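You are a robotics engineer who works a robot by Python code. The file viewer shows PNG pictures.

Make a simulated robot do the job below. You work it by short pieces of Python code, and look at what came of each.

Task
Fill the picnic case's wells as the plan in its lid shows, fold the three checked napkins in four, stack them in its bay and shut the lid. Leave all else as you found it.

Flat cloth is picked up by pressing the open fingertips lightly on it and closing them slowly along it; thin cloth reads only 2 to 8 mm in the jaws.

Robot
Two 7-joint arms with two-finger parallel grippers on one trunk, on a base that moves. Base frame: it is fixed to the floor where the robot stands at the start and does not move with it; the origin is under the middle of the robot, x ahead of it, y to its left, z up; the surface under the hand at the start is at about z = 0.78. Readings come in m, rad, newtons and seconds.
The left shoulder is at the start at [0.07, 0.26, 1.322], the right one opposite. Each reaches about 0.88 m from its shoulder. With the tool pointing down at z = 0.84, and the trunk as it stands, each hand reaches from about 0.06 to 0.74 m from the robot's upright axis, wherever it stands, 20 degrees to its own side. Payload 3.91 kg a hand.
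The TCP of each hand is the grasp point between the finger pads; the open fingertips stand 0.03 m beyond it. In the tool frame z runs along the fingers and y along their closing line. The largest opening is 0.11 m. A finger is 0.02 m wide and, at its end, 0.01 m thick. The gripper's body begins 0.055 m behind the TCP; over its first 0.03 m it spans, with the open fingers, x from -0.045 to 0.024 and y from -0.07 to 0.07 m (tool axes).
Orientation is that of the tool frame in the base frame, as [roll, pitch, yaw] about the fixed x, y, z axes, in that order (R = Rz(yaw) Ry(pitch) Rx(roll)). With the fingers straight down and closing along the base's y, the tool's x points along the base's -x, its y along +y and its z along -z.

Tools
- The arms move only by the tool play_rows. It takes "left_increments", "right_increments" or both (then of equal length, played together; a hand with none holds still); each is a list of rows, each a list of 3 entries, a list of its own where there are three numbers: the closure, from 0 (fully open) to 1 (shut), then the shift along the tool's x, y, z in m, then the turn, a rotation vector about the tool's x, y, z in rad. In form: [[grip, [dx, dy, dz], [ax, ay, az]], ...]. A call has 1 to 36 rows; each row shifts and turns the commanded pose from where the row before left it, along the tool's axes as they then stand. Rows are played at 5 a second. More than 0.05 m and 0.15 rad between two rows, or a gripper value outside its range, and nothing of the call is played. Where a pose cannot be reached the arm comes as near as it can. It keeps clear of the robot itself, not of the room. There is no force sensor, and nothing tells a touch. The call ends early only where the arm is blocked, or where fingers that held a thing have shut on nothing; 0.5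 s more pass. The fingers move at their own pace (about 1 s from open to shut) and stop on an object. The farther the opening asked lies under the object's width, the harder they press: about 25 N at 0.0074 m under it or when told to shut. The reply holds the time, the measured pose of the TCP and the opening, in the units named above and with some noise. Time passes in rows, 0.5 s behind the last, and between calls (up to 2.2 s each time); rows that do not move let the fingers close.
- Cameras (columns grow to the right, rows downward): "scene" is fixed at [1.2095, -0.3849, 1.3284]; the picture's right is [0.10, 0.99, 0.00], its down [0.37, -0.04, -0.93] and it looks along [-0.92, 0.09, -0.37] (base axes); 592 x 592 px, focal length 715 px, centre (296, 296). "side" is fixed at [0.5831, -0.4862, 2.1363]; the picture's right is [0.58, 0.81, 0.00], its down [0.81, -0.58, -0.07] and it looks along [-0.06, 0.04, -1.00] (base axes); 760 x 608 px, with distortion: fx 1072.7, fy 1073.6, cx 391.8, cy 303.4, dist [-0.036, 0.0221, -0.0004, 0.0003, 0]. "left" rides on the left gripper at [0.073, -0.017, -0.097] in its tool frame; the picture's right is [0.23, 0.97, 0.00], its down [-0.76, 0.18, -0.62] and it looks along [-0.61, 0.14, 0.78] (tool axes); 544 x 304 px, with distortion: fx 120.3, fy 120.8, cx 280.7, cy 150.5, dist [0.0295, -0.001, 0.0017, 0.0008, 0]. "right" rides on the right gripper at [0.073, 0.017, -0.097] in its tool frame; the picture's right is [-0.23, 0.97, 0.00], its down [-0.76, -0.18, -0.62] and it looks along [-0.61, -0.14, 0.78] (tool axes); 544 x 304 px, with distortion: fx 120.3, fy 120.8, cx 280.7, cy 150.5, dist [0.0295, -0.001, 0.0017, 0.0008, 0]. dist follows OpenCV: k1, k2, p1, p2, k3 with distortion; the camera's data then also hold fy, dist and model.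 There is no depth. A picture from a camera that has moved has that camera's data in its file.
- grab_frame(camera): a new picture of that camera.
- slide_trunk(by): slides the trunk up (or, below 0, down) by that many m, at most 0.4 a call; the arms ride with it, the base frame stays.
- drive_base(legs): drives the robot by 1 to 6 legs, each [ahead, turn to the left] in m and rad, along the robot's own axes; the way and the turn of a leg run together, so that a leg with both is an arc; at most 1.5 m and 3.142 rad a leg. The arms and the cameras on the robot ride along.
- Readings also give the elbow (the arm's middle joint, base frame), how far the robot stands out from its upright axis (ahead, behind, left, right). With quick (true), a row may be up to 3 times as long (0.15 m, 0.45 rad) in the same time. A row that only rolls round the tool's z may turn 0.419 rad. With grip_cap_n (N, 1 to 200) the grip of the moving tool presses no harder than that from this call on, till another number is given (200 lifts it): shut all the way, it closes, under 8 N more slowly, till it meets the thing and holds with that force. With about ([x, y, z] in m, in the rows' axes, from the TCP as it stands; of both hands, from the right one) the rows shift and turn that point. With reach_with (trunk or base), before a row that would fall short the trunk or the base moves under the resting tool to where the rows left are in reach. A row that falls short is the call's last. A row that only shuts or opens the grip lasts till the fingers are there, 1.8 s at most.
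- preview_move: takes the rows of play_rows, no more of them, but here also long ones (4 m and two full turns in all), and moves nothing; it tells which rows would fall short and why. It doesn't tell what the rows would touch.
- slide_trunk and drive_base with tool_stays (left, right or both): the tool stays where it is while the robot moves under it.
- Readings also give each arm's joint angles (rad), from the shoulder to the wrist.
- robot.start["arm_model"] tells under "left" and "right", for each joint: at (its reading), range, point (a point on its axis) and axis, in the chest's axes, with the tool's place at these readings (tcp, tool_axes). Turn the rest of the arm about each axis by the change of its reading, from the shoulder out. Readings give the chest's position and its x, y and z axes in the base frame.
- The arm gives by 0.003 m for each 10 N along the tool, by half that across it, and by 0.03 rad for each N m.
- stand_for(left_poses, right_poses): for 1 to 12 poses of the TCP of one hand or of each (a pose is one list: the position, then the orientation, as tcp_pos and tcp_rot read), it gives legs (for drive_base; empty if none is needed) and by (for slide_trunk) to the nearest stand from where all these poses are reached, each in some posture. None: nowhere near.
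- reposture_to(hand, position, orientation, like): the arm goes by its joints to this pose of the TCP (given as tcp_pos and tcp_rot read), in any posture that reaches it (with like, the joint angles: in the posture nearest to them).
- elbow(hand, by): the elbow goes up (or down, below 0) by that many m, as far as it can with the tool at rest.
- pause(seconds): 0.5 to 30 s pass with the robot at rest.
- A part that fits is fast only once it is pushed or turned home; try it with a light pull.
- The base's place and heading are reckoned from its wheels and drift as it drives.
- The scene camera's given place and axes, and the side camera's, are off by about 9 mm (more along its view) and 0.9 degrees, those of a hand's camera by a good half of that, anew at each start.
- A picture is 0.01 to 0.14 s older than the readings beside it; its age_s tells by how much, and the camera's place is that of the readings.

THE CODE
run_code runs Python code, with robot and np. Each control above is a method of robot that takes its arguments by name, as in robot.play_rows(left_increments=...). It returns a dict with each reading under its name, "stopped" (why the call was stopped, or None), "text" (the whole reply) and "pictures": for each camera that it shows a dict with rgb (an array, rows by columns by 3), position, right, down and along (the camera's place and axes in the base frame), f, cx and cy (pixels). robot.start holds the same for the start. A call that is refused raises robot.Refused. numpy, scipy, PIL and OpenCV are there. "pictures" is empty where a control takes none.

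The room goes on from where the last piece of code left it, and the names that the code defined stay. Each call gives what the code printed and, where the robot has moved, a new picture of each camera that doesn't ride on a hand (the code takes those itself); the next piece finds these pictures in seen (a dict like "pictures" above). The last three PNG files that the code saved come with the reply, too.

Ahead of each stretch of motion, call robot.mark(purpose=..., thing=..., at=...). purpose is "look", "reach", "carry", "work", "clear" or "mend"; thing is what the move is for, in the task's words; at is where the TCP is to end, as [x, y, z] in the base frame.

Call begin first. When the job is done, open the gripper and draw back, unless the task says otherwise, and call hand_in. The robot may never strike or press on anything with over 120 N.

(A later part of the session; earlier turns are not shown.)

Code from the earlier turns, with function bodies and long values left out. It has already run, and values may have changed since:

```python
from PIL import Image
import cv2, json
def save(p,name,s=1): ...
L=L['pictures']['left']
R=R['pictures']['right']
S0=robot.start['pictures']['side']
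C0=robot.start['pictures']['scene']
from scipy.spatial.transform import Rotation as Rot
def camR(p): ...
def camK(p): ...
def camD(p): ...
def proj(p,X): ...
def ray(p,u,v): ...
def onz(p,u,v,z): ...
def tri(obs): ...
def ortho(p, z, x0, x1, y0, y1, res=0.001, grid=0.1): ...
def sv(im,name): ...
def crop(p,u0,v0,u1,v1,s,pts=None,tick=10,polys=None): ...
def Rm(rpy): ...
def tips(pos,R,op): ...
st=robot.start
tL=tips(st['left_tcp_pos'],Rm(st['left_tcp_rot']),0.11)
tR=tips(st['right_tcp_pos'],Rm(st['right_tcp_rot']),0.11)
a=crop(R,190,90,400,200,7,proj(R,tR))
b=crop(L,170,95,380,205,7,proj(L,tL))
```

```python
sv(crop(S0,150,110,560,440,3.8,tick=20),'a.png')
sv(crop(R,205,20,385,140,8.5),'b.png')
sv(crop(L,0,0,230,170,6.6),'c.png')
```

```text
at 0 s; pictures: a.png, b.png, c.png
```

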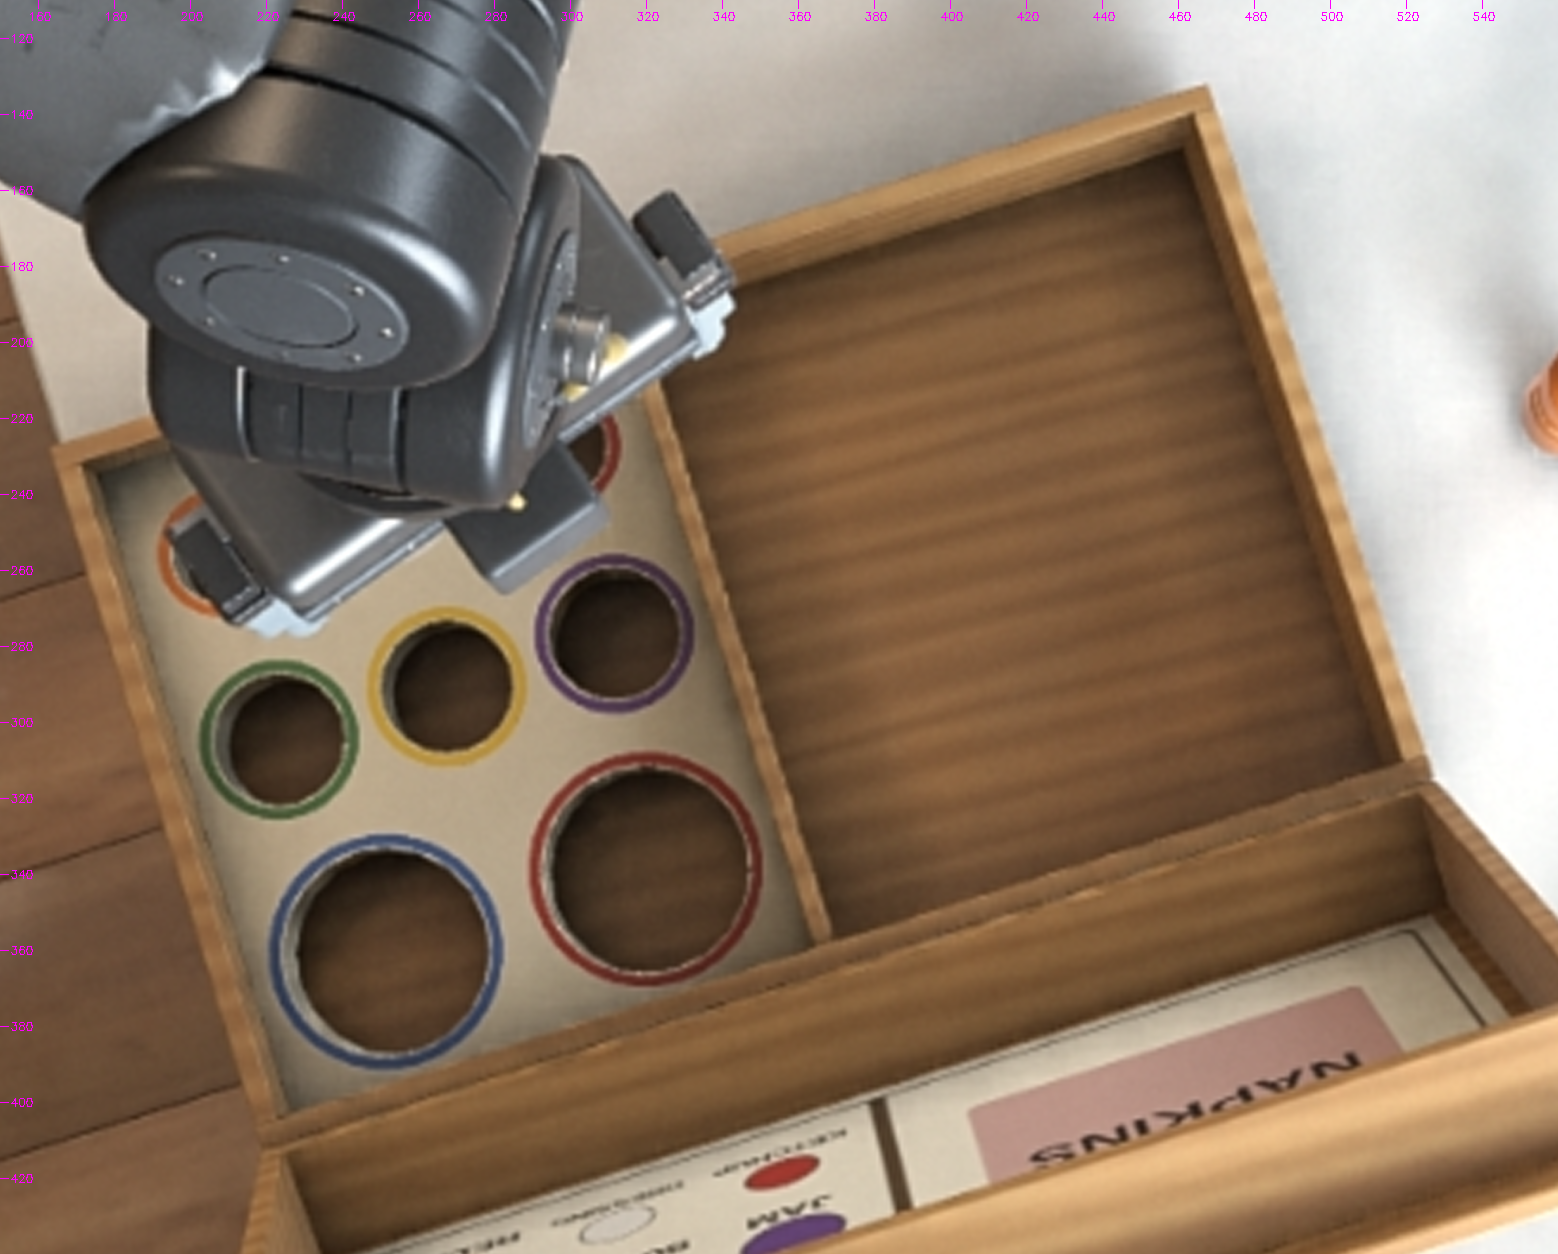

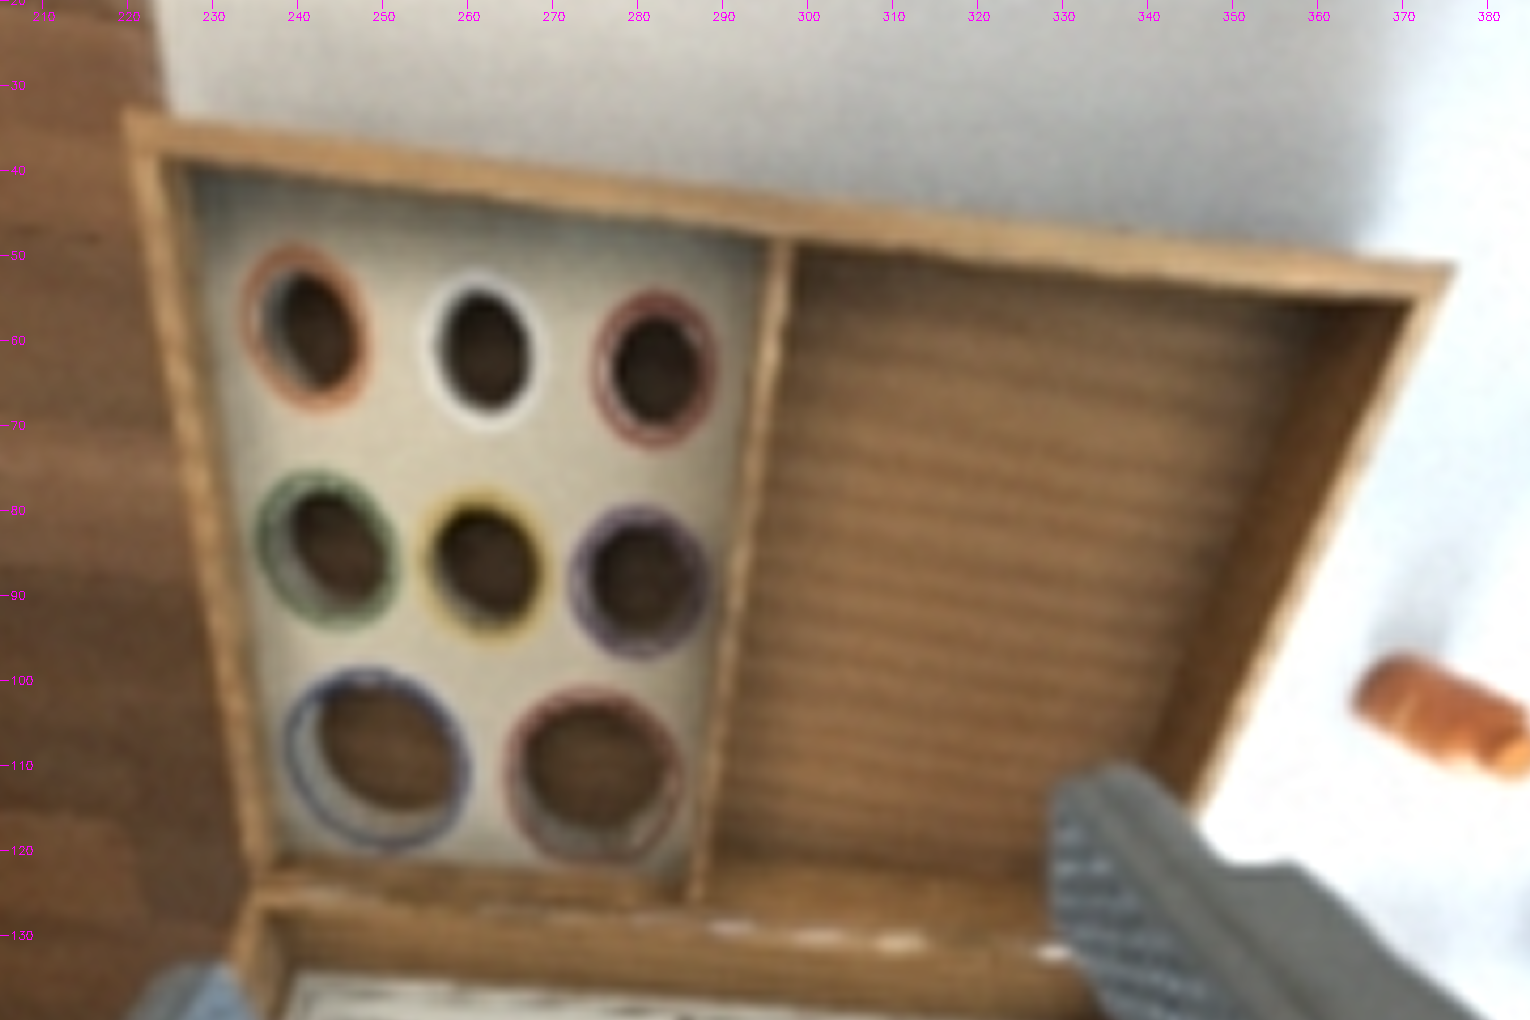

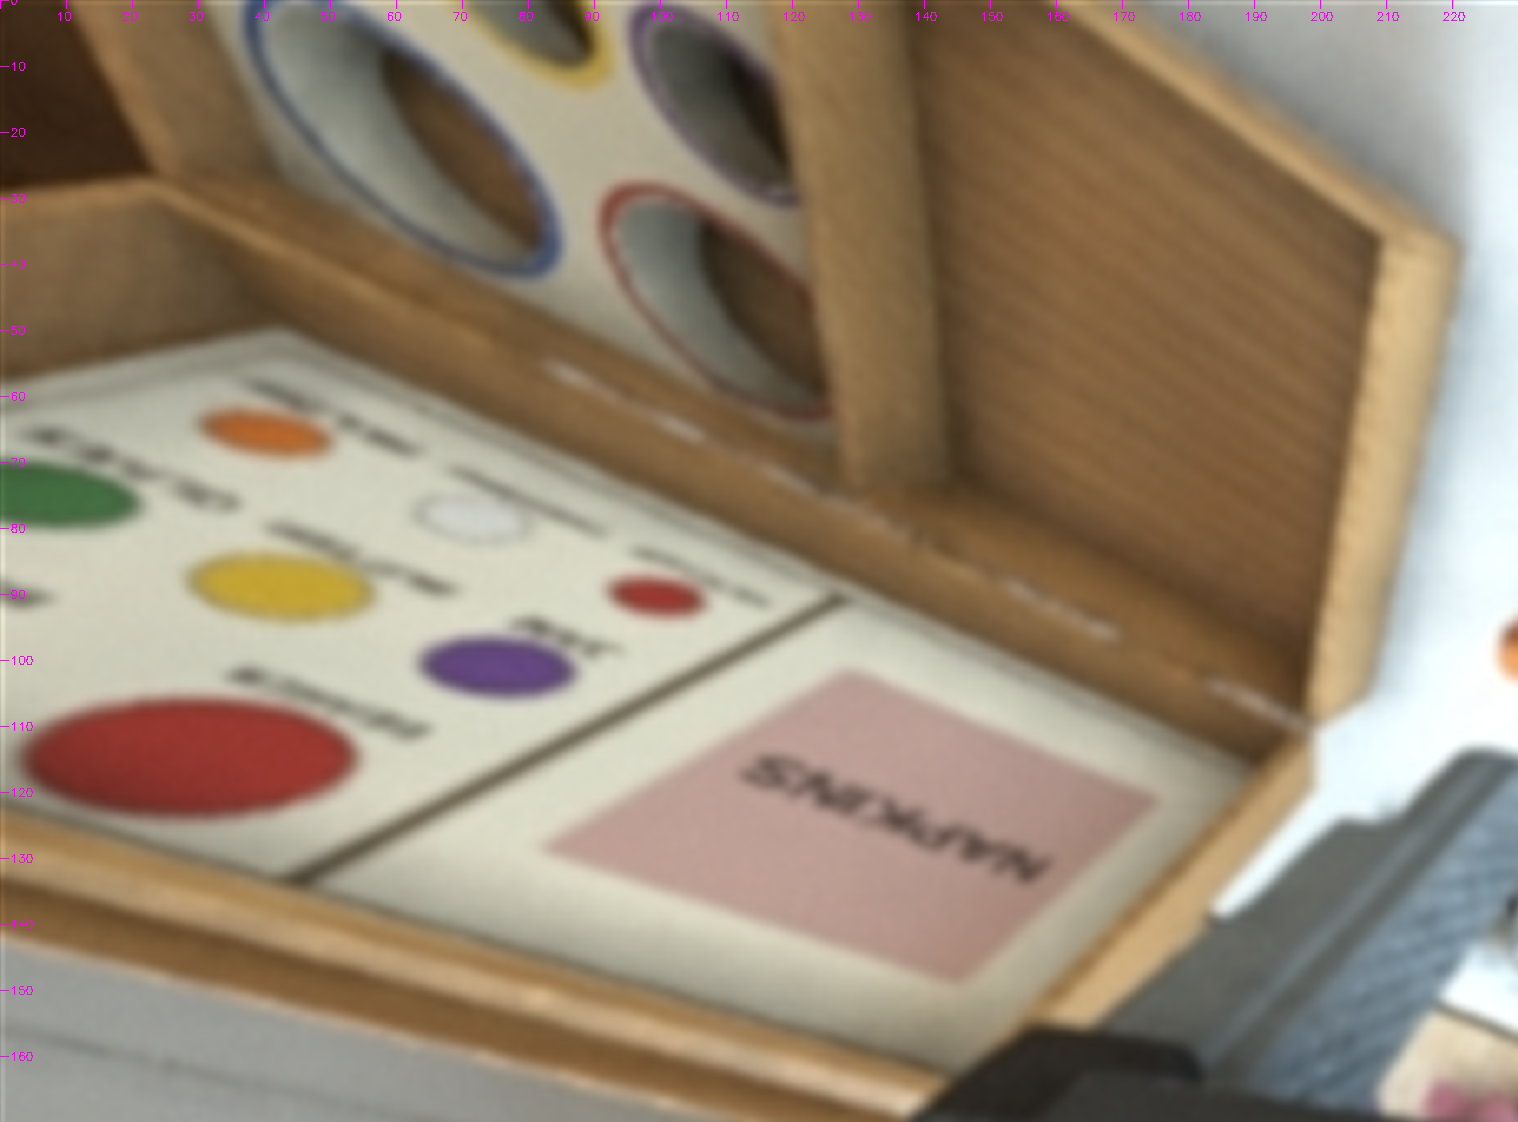

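```python
sv(crop(C0,270,320,592,592,4.6,tick=20),'a.png')
sv(crop(L,200,0,390,185,7),'b.png')
sv(np.hstack([crop(S0,340,0,640,290,3.3,tick=20),crop(S0,600,0,760,290,3.3,tick=20)]),'c.png')
```

```text
at 0 s; pictures: a.png, b.png, c.png
```

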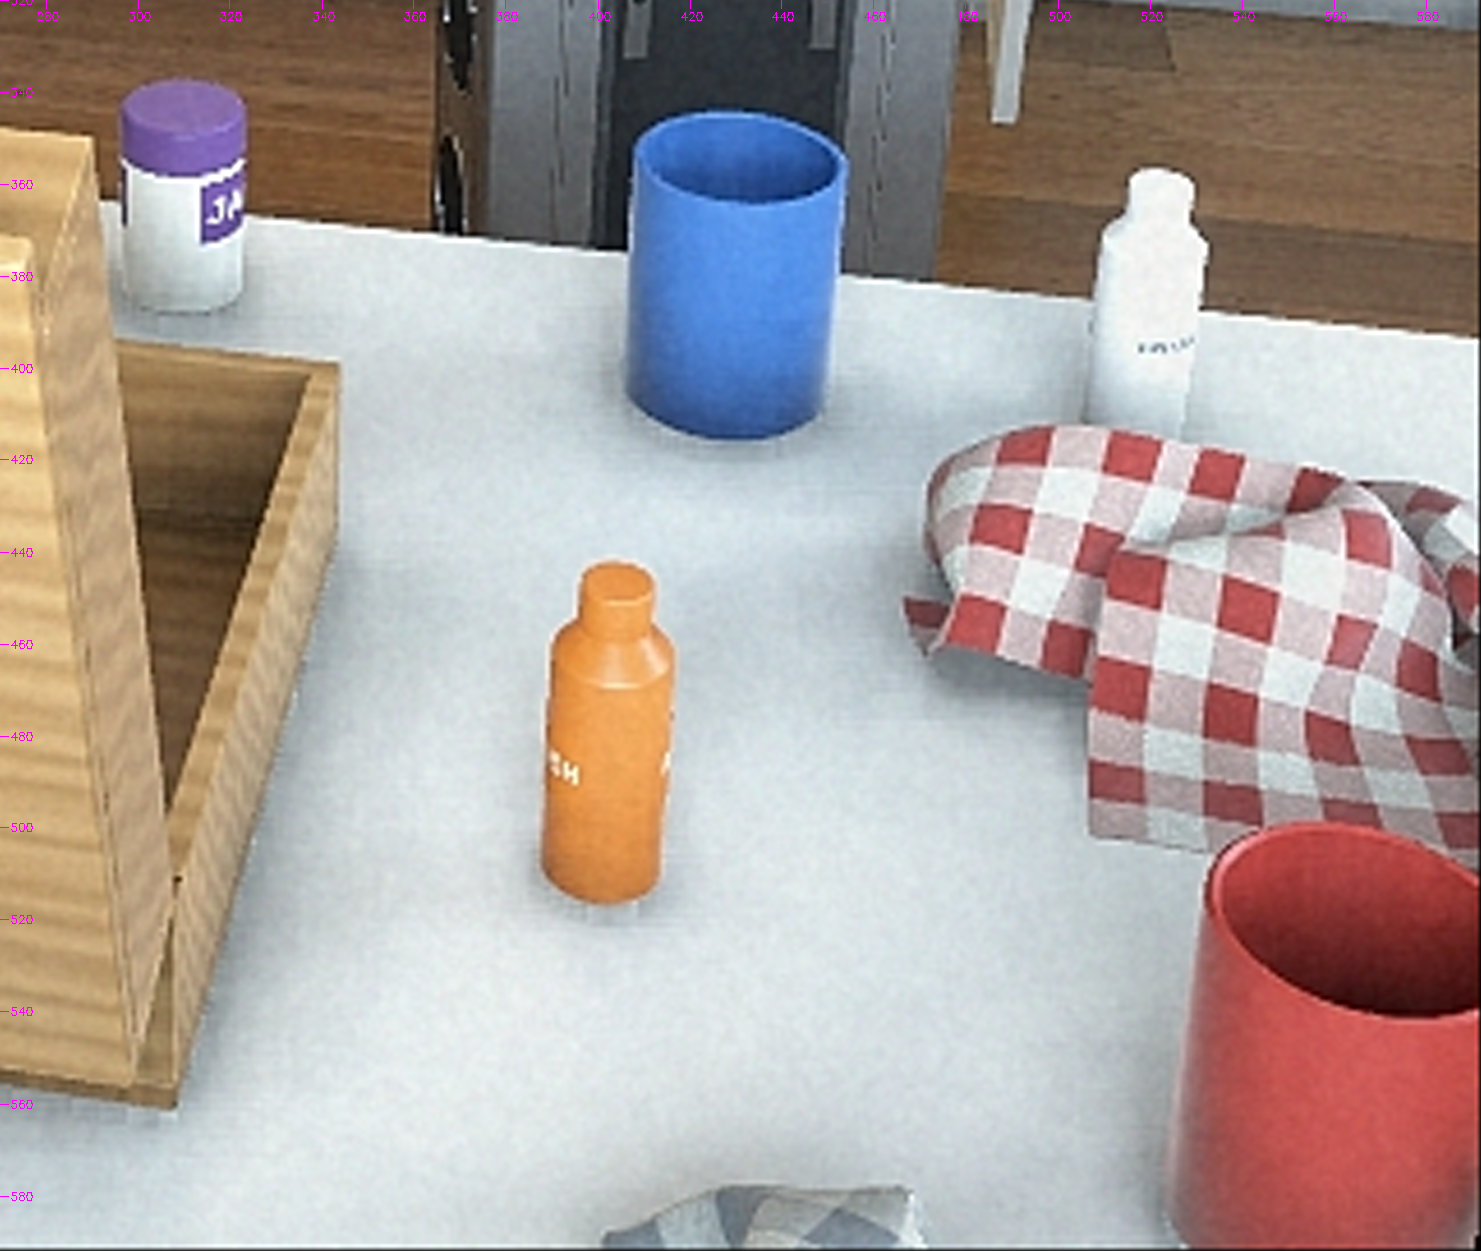

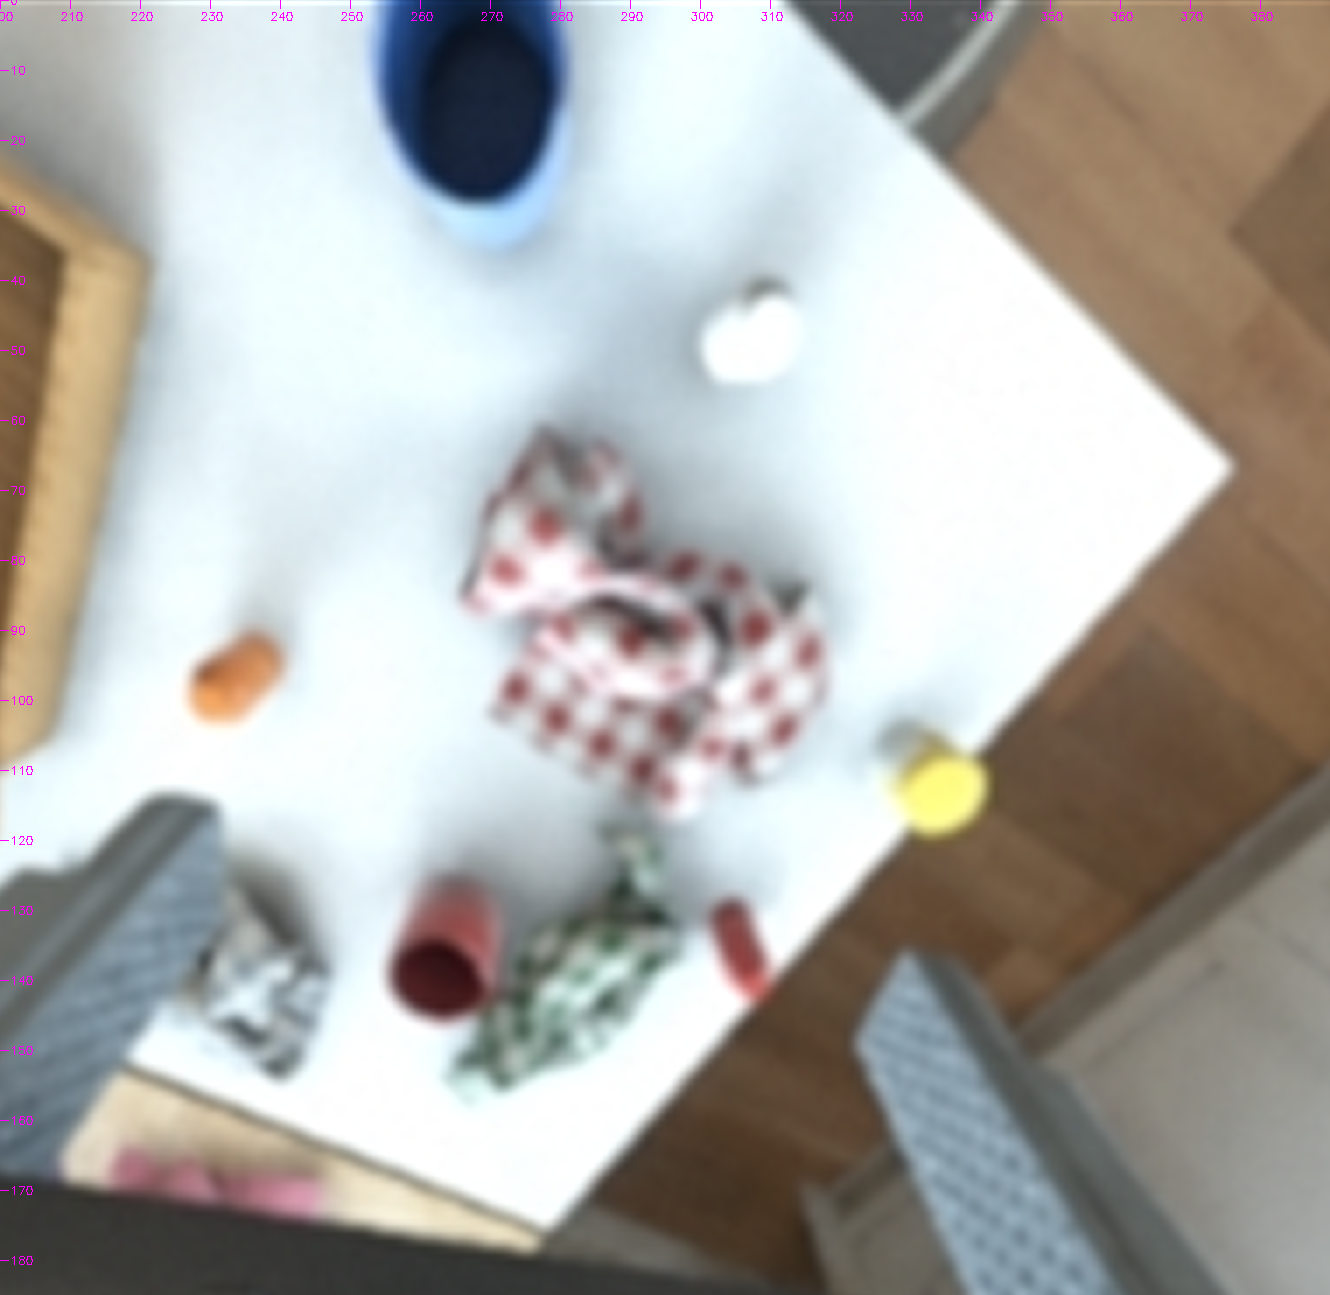

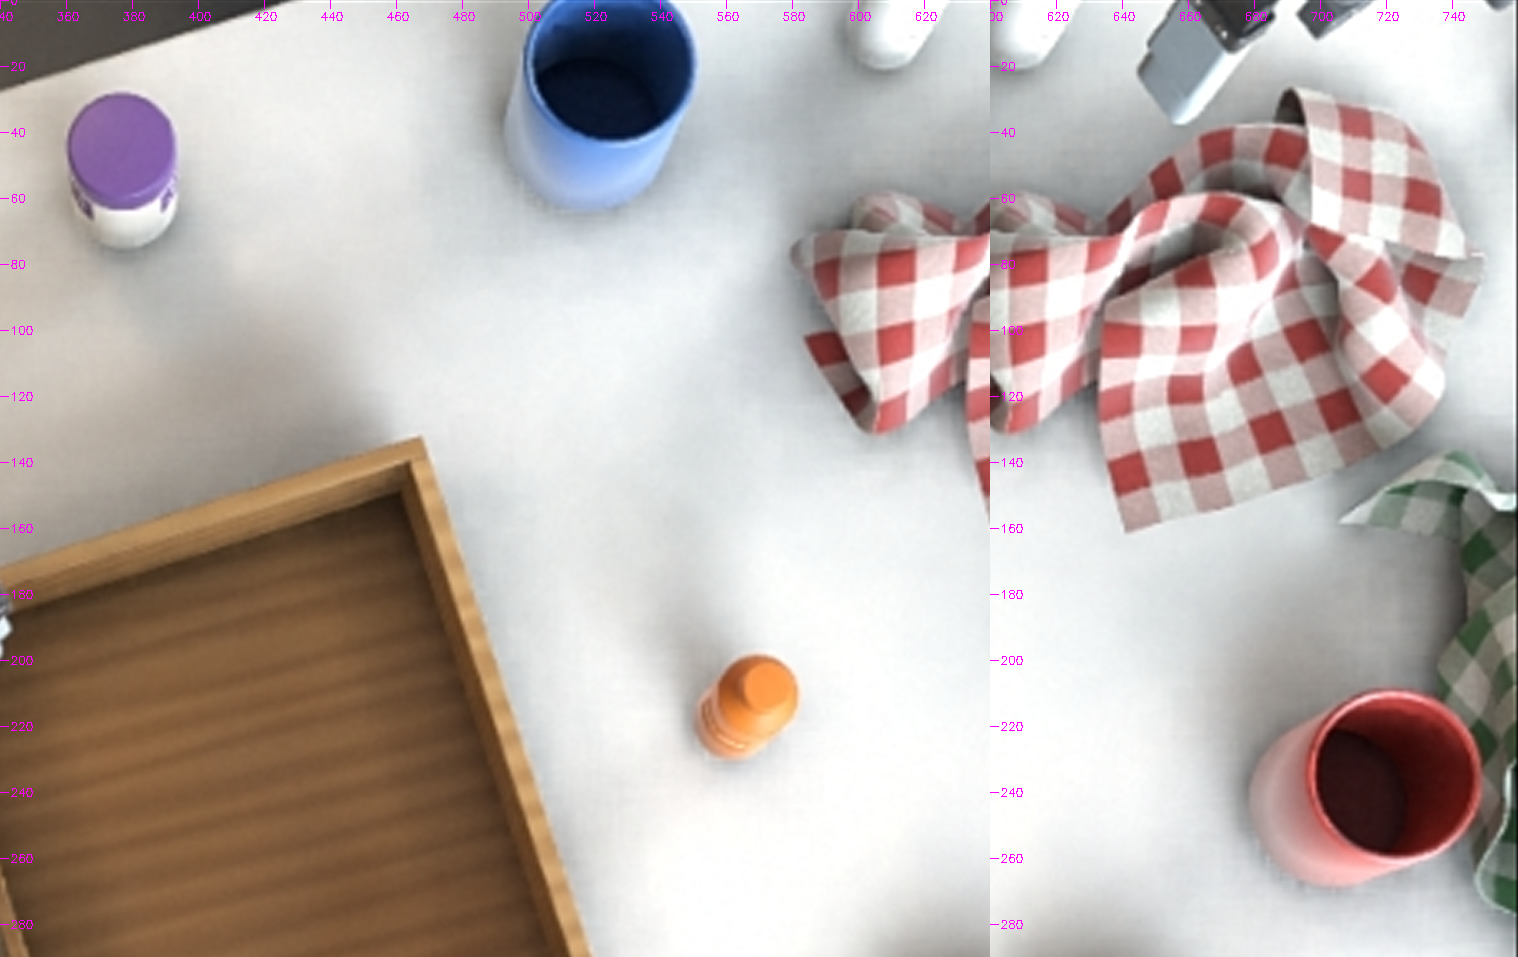

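```python
from scipy.optimize import least_squares
CORR={k:np.zeros(6) for k in('side','scene','left','right')}
def fixc(p,name,c=None):
    c=CORR[name] if c is None else c
    raw=p.get('raw',p)
    Rc=camR(raw); U,_,Vt=np.linalg.svd(Rc); Rc=U@Vt
    q=dict(raw); q['raw']=raw; q['name']=name
    q['position']=np.array(raw['position'],float)+c[:3]@Rc
    R2=Rot.from_rotvec(c[3:]).as_matrix().T@Rc
    q['right'],q['down'],q['along']=R2
    return q
PICS={'S0':(S0,'side'),'C0':(C0,'scene'),'L0':(L,'left'),'R0':(R,'right')}
am=st['arm_model']; chest0=np.array(st['chest position'])
POSE={'l0':(np.array(st['left_tcp_pos']),Rm(st['left_tcp_rot'])),'r0':(np.array(st['right_tcp_pos']),Rm(st['right_tcp_rot']))}
OBS=[]
def add(pic,d,w=0.5):
    for k,v in d.items(): OBS.append((pic,k,v[0],v[1],v[2] if len(v)>2 else w))
add('S0',dict(FLo=(468.2,132.6),FRo=(163.9,227.9),FLi=(464.5,140),FRi=(171.6,232.1),wg=(223.4,304.6),wy=(267.6,290.5),wp=(311.6,276.7),wb=(251.6,360.3),wr=(320,338.7),dk=(355.8,418.4),dd=(312.4,431.6),pA=(404.7,401.8),pB=(508.4,369.2),jamT=(377,43.9),blueT=(525.2,18.8),relT=(573,207.6),nc2=(583.9,102.1),nc1=(641.2,161.5),c1=(642.4,144.2),c2=(663.6,137),c3=(685.5,129.7),c4=(705.5,124.2),redT=(722.4,234.2),dr=(269.3,446.3)))
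add('R0',dict(FRo=(219.4,32.7),FLo=(376.9,50.8),FRi=(223.8,38.2),FLi=(371.5,55.4),wg=(243.7,85),wy=(262.3,86.9),wp=(280.3,88.8),wb=(249.4,109.7),wr=(275,111.8),dk=(276.6,147.3),dd=(262.1,146.4),dr=(247.6,145.3),dj=(276,161.1),db=(260.3,160.1),pA=(292.7,147.3),pB=(325.4,149.7),relT=(384,108.9)),0.4)
add('L0',dict(dk=(99.5,90.5),dd=(71.7,78.5),dr=(40.4,65.8),dj=(75.8,101),db=(43,88.9),pA=(128.8,101),pB=(175.8,121.2),FLi=(209.5,36),nc1=(270,101.9),c1=(273.6,98.3),c2=(279.4,102.6),c3=(285.9,106.4),c4=(291.7,110),redT=(262.4,139.6),relT=(230.4,100,0.8)),0.4)
add('C0',dict(jamT=(310,342.8),blueT=(431.1,354.3),relT=(404.1,447),FLo=(344.1,399.1),FLi=(336.7,401.5),nc1=(507,501.7),nc2=(466.5,449.8),c1=(512.8,490),c2=(537.2,493.7)))
# tool points: (pic,pose,kind,args,u,v,sigma)
TOB=[('R0','r0','tip',(1,-1,0),231.4,133.3,.7),('R0','r0','tip',(1,-1,1),224.7,134,1),('R0','r0','tip',(-1,-1,0),238,145.7,.7),('R0','r0','tip',(1,1,0),328.9,112.3,.7),('R0','r0','tip',(1,1,1),337.9,109.7,1),('R0','r0','tip',(-1,1,0),328.3,128,1.5),
('L0','l0','tip',(1,-1,0),231.1,114.3,.7),('L0','l0','tip',(1,-1,1),222.4,112.4,1),('L0','l0','tip',(-1,-1,0),232.1,129.3,1.5),('L0','l0','tip',(1,1,0),329.7,135.4,.7),('L0','l0','tip',(1,1,1),336,136.9,1),('L0','l0','tip',(-1,1,0),321.9,148.9,.7),
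('C0','r0','tip',(-1,-1,1),62.3,205.9,.7),('C0','r0','tip',(-1,-1,0),72,206.2,.7),('C0','r0','tip',(-1,1,0),174.3,202.7,.7),('C0','r0','tip',(-1,1,1),183.7,202,.7),('C0','l0','tip',(-1,-1,1),486.3,168.3,.7),('C0','l0','tip',(-1,-1,0),496.3,168.3,.7),
('S0','l0','tip',(1,-1,1),644.3,21.9,1),('S0','l0','tip',(-1,-1,1),655.6,38.5,1),
('C0','r0','scr',(0,-1,1),67.3,120.2,.4),('C0','r0','scr',(0,-1,0),88.2,119.7,.4),('C0','r0','scr',(0,1,0),137.8,118.8,.4),('C0','r0','scr',(0,1,1),158,118,.4),('C0','l0','scr',(0,-1,1),520.5,76.5,.4),('C0','l0','scr',(0,-1,0),540.7,76.2,.4),
('R0','r0','scr',(1,-1,1),172.2,205.4,.7),('R0','r0','scr',(1,-1,0),212.6,199.3,.7),('R0','r0','scr',(1,1,0),324.7,183.6,.5),('R0','r0','scr',(1,1,1),382.3,176.6,.5),
('L0','l0','scr',(1,-1,1),175,181.9,.5),('L0','l0','scr',(1,-1,0),232.7,188.9,.5),('L0','l0','scr',(1,1,0),347.8,204.9,.7),('L0','l0','scr',(1,1,1),389.3,211,.7)]
G0=np.array([0.01,0.055,0.01,0.03, 0.028,0.05,-0.062,-0.02,0.02]); GS=np.array([.001,.002,.001,.001,.01,.01,.01,.006,.006])
def toolpt(g,kind,a):
    if kind=='tip': 
        op=a[3] if len(a)>3 else 0.11
        return np.array([a[0]*g[0],a[1]*(g[1]-0.055+op/2+a[2]*g[2]),g[3]])
    return np.array([g[8] if a[0] else g[7],a[1]*(g[5] if a[2] else g[4]),g[6]])
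cams=['side','scene','left','right']
def BA(verbose=True):
    names=sorted({o[1] for o in OBS if sum(q[1]==o[1] for q in OBS)>1})
    P0=[tri([(fixc(*PICS[o[0]]),o[2],o[3]) for o in OBS if o[1]==n])[0] for n in names]
    x0=np.concatenate([CORR[c] for c in cams]+[G0,np.ravel(P0)])
    ob=[o for o in OBS if o[1] in names]
    bypic={k:[o for o in ob if o[0]==k] for k in PICS}
    def f(x,det=False):
        C={c:x[6*i:6*i+6] for i,c in enumerate(cams)}; g=x[24:33]; P=dict(zip(names,x[33:].reshape(-1,3)))
        pc={k:fixc(p,n,C[n]) for k,(p,n) in PICS.items()}
        r=[];lab=[]
        for k,os in bypic.items():
            if not os: continue
            A=np.array([o[2:5] for o in os]); e=(proj(pc[k],np.array([P[o[1]] for o in os]))-A[:,:2])/A[:,2:]
            r.append(e.ravel()); lab+=[o[:2] for o in os]
        for o in TOB:
            pos,Rr=POSE[o[1]]; r.append((proj(pc[o[0]],pos+Rr@toolpt(g,o[2],o[3]))-o[4:6])/o[6]); lab.append(o[:4])
        if det: return np.concatenate(r).reshape(-1,2),lab,P,C,g
        for c in cams:
            k=1 if c in('side','scene') else 0.55
            r.append(C[c]/(k*np.array([.006,.006,.012,.01,.01,.01])))
        r.append((g-G0)/GS)
        for grp in LEVEL:
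            z=np.array([P[n][2] for n in grp if n in P]); r.append((z-z.mean())/0.0004)
        for n,(z,s) in ZPRI.items():
            if n in P: r.append([(P[n][2]-z)/s])
        return np.concatenate(r)
    s=least_squares(f,x0,x_scale=0.01,loss='soft_l1',f_scale=2)
    e,lab,P,C,g=f(s.x,True)
    sd=np.sqrt(np.diag(np.linalg.inv(s.jac.T@s.jac)))
    for i,c in enumerate(cams):
        CORR[c]=C[c].copy(); print(c,np.round(C[c],4),np.round(sd[6*i:6*i+6],4))
    print('g',np.round(g,4),'rms',np.sqrt((e**2).mean()))
    for l,q in zip(lab,e):
        if np.abs(q).max()>2.2: print(l,np.round(q,1))
    if verbose:
        for i,n in enumerate(names): print(n,np.round(P[n],4),np.round(sd[33+3*i:36+3*i],4))
    return P,g
LEVEL=[['wg','wy','wp','wb','wr','wo','ww','wk'],['FLo','FRo','FLi','FRi'],['blueT','redT']]; ZPRI={}
PT,GG=BA()
```

```text
side [-0.0046 -0.0007  0.0055 -0.0037 -0.0037 -0.0012] [0.003  0.0037 0.0024 0.0032 0.0024 0.0021]
scene [ 0.0024 -0.0012  0.0197 -0.0107 -0.0069  0.0027] [0.0026 0.0037 0.0012 0.0047 0.0031 0.0011]
left [ 0.0007  0.0006  0.0065  0.0109 -0.0087  0.0005] [0.0003 0.0008 0.0009 0.0034 0.0021 0.0017]
right [ 0.0023  0.0023  0.0057 -0.0012  0.0041  0.0004] [0.0003 0.0008 0.0009 0.0036 0.002  0.0019]
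g [ 0.0097  0.0558  0.0098  0.0299  0.0252  0.046  -0.0646 -0.0252  0.0239] rms 0.4383842351180848
FLi [ 0.3928 -0.2521  0.8393] [0.0011 0.0006 0.0016]
FLo [ 0.3873 -0.242   0.8392] [0.0011 0.0006 0.0016]
FRi [ 0.2766 -0.6066  0.8392] [0.0013 0.0011 0.0017]
FRo [ 0.2665 -0.6114  0.8392] [0.0014 0.0011 0.0017]
blueT [ 0.3186 -0.1084  0.8627] [0.0014 0.0009 0.0021]
c1 [ 0.5211 -0.0595  0.7822] [0.0014 0.0009 0.0019]
c2 [ 0.5298 -0.0325  0.7818] [0.0014 0.001  0.002 ]
c3 [ 0.5384 -0.0055  0.7877] [0.0014 0.0017 0.0046]
c4 [0.5476 0.0209 0.7845] [0.0015 0.0019 0.0049]
db [ 0.5908 -0.6098  0.9387] [0.0016 0.002  0.0023]
dd [ 0.5729 -0.6029  0.8851] [0.0012 0.0011 0.0021]
dj [ 0.6066 -0.5586  0.9396] [0.0016 0.0018 0.0022]
dk [ 0.5899 -0.5532  0.8853] [0.0012 0.001  0.0021]
dr [ 0.5575 -0.6533  0.8846] [0.0012 0.0012 0.0021]
jamT [ 0.2351 -0.2696  0.8481] [0.0015 0.0008 0.0024]
nc1 [ 0.538  -0.0728  0.7795] [0.0014 0.0009 0.0019]
nc2 [ 0.4336 -0.0874  0.781 ] [0.0015 0.0009 0.0021]
pA [ 0.6072 -0.4962  0.8803] [0.0011 0.0009 0.0022]
pB [ 0.6467 -0.3766  0.8819] [0.0011 0.0008 0.0023]
redT [ 0.6675 -0.0727  0.8627] [0.0013 0.0011 0.0021]
relT [ 0.5375 -0.199   0.8641] [0.0011 0.0006 0.0015]
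wb [ 0.458  -0.6197  0.8153] [0.0013 0.0011 0.0027]
wg [ 0.3818 -0.6083  0.8153] [0.0013 0.0011 0.0027]
wp [ 0.4173 -0.5     0.8153] [0.0012 0.0009 0.0027]
wr [ 0.4855 -0.5358  0.8153] [0.0012 0.001  0.0027]
wy [ 0.3994 -0.5539  0.8153] [0.0013 0.001  0.0027]
at 0 s; pictures: none, as the robot has not moved
```

```python
S0c=fixc(S0,'side');C0c=fixc(C0,'scene');L0c=fixc(L,'left');R0c=fixc(R,'right')
def circ(c,r,z=None,n=48):
    t=np.linspace(0,2*np.pi,n); z=c[2] if z is None else z
    return np.stack([c[0]+r*np.cos(t),c[1]+r*np.sin(t),np.full(n,z)],-1)
TZ=0.78
ang=np.arctan2(*( (PT['FLo']-PT['FRo'])[:2] )); print(np.degrees(ang))
CU=np.array([np.cos(ang),-np.sin(ang),0]); CV=np.array([np.sin(ang),np.cos(ang),0]); CO=np.array([*PT['FRo'][:2],0])
def c2w(u,v,z): return CO+u*CU+v*CV+np.array([0,0,z])
def w2c(P): P=np.asarray(P); return np.stack([(P-CO)@CU,(P-CO)@CV,P[...,2]],-1)
for n,(u,v) in dict(wo=(241.0,58.8),ww=(261.6,61.5),wk=(282.1,63.7)).items(): PT[n]=onz(R0c,u,v,0.8153)
for n in PT: print(n,np.round(w2c(PT[n]),4))
print('lid top corners')
for a,b in [((592,417),(276.5,371.5)),((579,373),(290,350))]:
    X,e=tri([(S0c,*a),(C0c,*b)]); print(np.round(X,4),np.round(w2c(X),4),e)
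print('hinge',w2c(onz(S0c,526.8,313,0.839)),w2c(onz(C0c,308,560.5,0.78)))
for n,(u,v) in dict(tFL=(376.4,66.6),tBL=(278,176)).items(): X=onz(L0c,u,v,TZ); print(n,X,w2c(X))
for n,(u,v) in dict(tBR=(274,583),tR=(145,157),tF=(430,0)).items(): X=onz(S0c,u,v,TZ); print(n,X,w2c(X))
OB=dict(jam=[PT['jamT'],0.0185],blue=[PT['blueT'],0.031],red=[PT['redT'],0.031],rel=[PT['relT'],0.014])
OB['dress']=[onz(C0c,522.6,360,0.864),0.014]; OB['olive']=[onz(C0c,77.5,564,0.848),0.0185]
OB['butter']=[onz(L0c,334.6,113,0.848),0.0185]; OB['ketch']=[onz(L0c,308,140.5,0.864),0.014]
for k,v in OB.items(): print(k,np.round(v[0],4),np.round(w2c(v[0]),4))
def polys(p,keys=None):
    o=[]
    for k,(c,r) in OB.items():
        if keys and k not in keys: continue
        if r<0.016: o+=[proj(p,circ(c,0.0085)),proj(p,circ(c,r,c[2]-0.02))]
        else: o.append(proj(p,circ(c,r)))
        o.append(proj(p,circ(c,r,TZ)))
    return o
wells=lambda p:[proj(p,circ(PT[n],r)) for n,r in dict(wo=.0175,ww=.0175,wk=.0175,wg=.0215,wy=.0215,wp=.0215,wb=.034,wr=.034).items()]
sv(np.vstack([crop(C0,280,325,592,592,4.6,tick=20,polys=polys(C0c)),crop(C0,0,530,312,592,4.6,tick=20,polys=polys(C0c))]),'a.png')
sv(crop(S0,180,0,760,400,2.7,tick=20,polys=polys(S0c)+wells(S0c)),'b.png')
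sv(np.hstack([crop(L,290,30,350,150,8,polys=polys(L0c)),crop(R,410,0,544,120,8,polys=polys(R0c))]),'c.png')
```

```text
18.117157963416034
FLi [0.0084 0.3807 0.8393]
FLo [-0.      0.3886  0.8392]
FRi [0.0081 0.0077 0.8392]
FRo [0.     0.     0.8392]
blueT [-0.1069  0.4943  0.8627]
c1 [0.0703 0.6037 0.7822]
c2 [0.0702 0.6321 0.7818]
c3 [0.07   0.6604 0.7877]
c4 [0.0706 0.6883 0.7845]
db [0.3078 0.1023 0.9387]
dd [0.2886 0.1033 0.8851]
dj [0.3068 0.1559 0.9396]
dk [0.2893 0.1558 0.8853]
dr [0.2897 0.0506 0.8846]
jamT [-0.1361  0.3151  0.8481]
nc1 [0.0906 0.5963 0.7795]
nc2 [-0.0041  0.5499  0.781 ]
pA [0.288  0.2155 0.8803]
pB [0.2884 0.3413 0.8819]
redT [0.2136 0.6366 0.8627]
relT [0.1294 0.4762 0.8641]
wb [0.1846 0.0516 0.8153]
wg [0.1086 0.0387 0.8153]
wp [0.1087 0.1528 0.8153]
wr [0.1846 0.14   0.8153]
wy [0.1085 0.096  0.8153]
wo [0.0444 0.0382 0.8153]
ww [0.0449 0.095  0.8153]
wk [0.0446 0.153  0.8153]
lid top corners
[ 0.7232 -0.3525  1.0676] [0.3536 0.3881 1.0676] [array([ 1.1, -0.8]), array([-1.8,  0.3])]
[ 0.6811 -0.3377  1.0637] [0.309  0.3891 1.0637] [array([ 0.3, -0.2]), array([-0.4,  0.1])]
hinge [0.23186104 0.38819801 0.839     ] [0.23313303 0.38878559 0.78      ]
tFL [0.34938833 0.25763208 0.78      ] [-0.19142263  0.85171203  0.78      ]
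tBL [0.97014215 0.05349686 0.78      ] [0.46203397 0.85072755 0.78      ]
tBR [ 0.69693182 -0.76005373  0.78      ] [ 0.45535123 -0.00744713  0.78      ]
tR [ 0.16301435 -0.58465284  0.78      ] [-0.10663886 -0.00676969  0.78      ]
tF [ 0.20970331 -0.16879248  0.78      ] [-0.191581    0.40299187  0.78      ]
jam [ 0.2351 -0.2696  0.8481] [-0.1361  0.3151  0.8481]
blue [ 0.3186 -0.1084  0.8627] [-0.1069  0.4943  0.8627]
red [ 0.6675 -0.0727  0.8627] [0.2136 0.6366 0.8627]
rel [ 0.5375 -0.199   0.8641] [0.1294 0.4762 0.8641]
dress [0.3512 0.0111 0.864 ] [-0.113  0.618  0.864]
olive [ 0.6649 -0.5323  0.848 ] [0.3541 0.199  0.848 ]
butter [0.5037 0.1662 0.848 ] [-0.0163  0.8128  0.848 ]
ketch [0.628  0.1087 0.864 ] [0.1196 0.7968 0.864 ]
at 0 s; pictures: a.png, b.png, c.png
```

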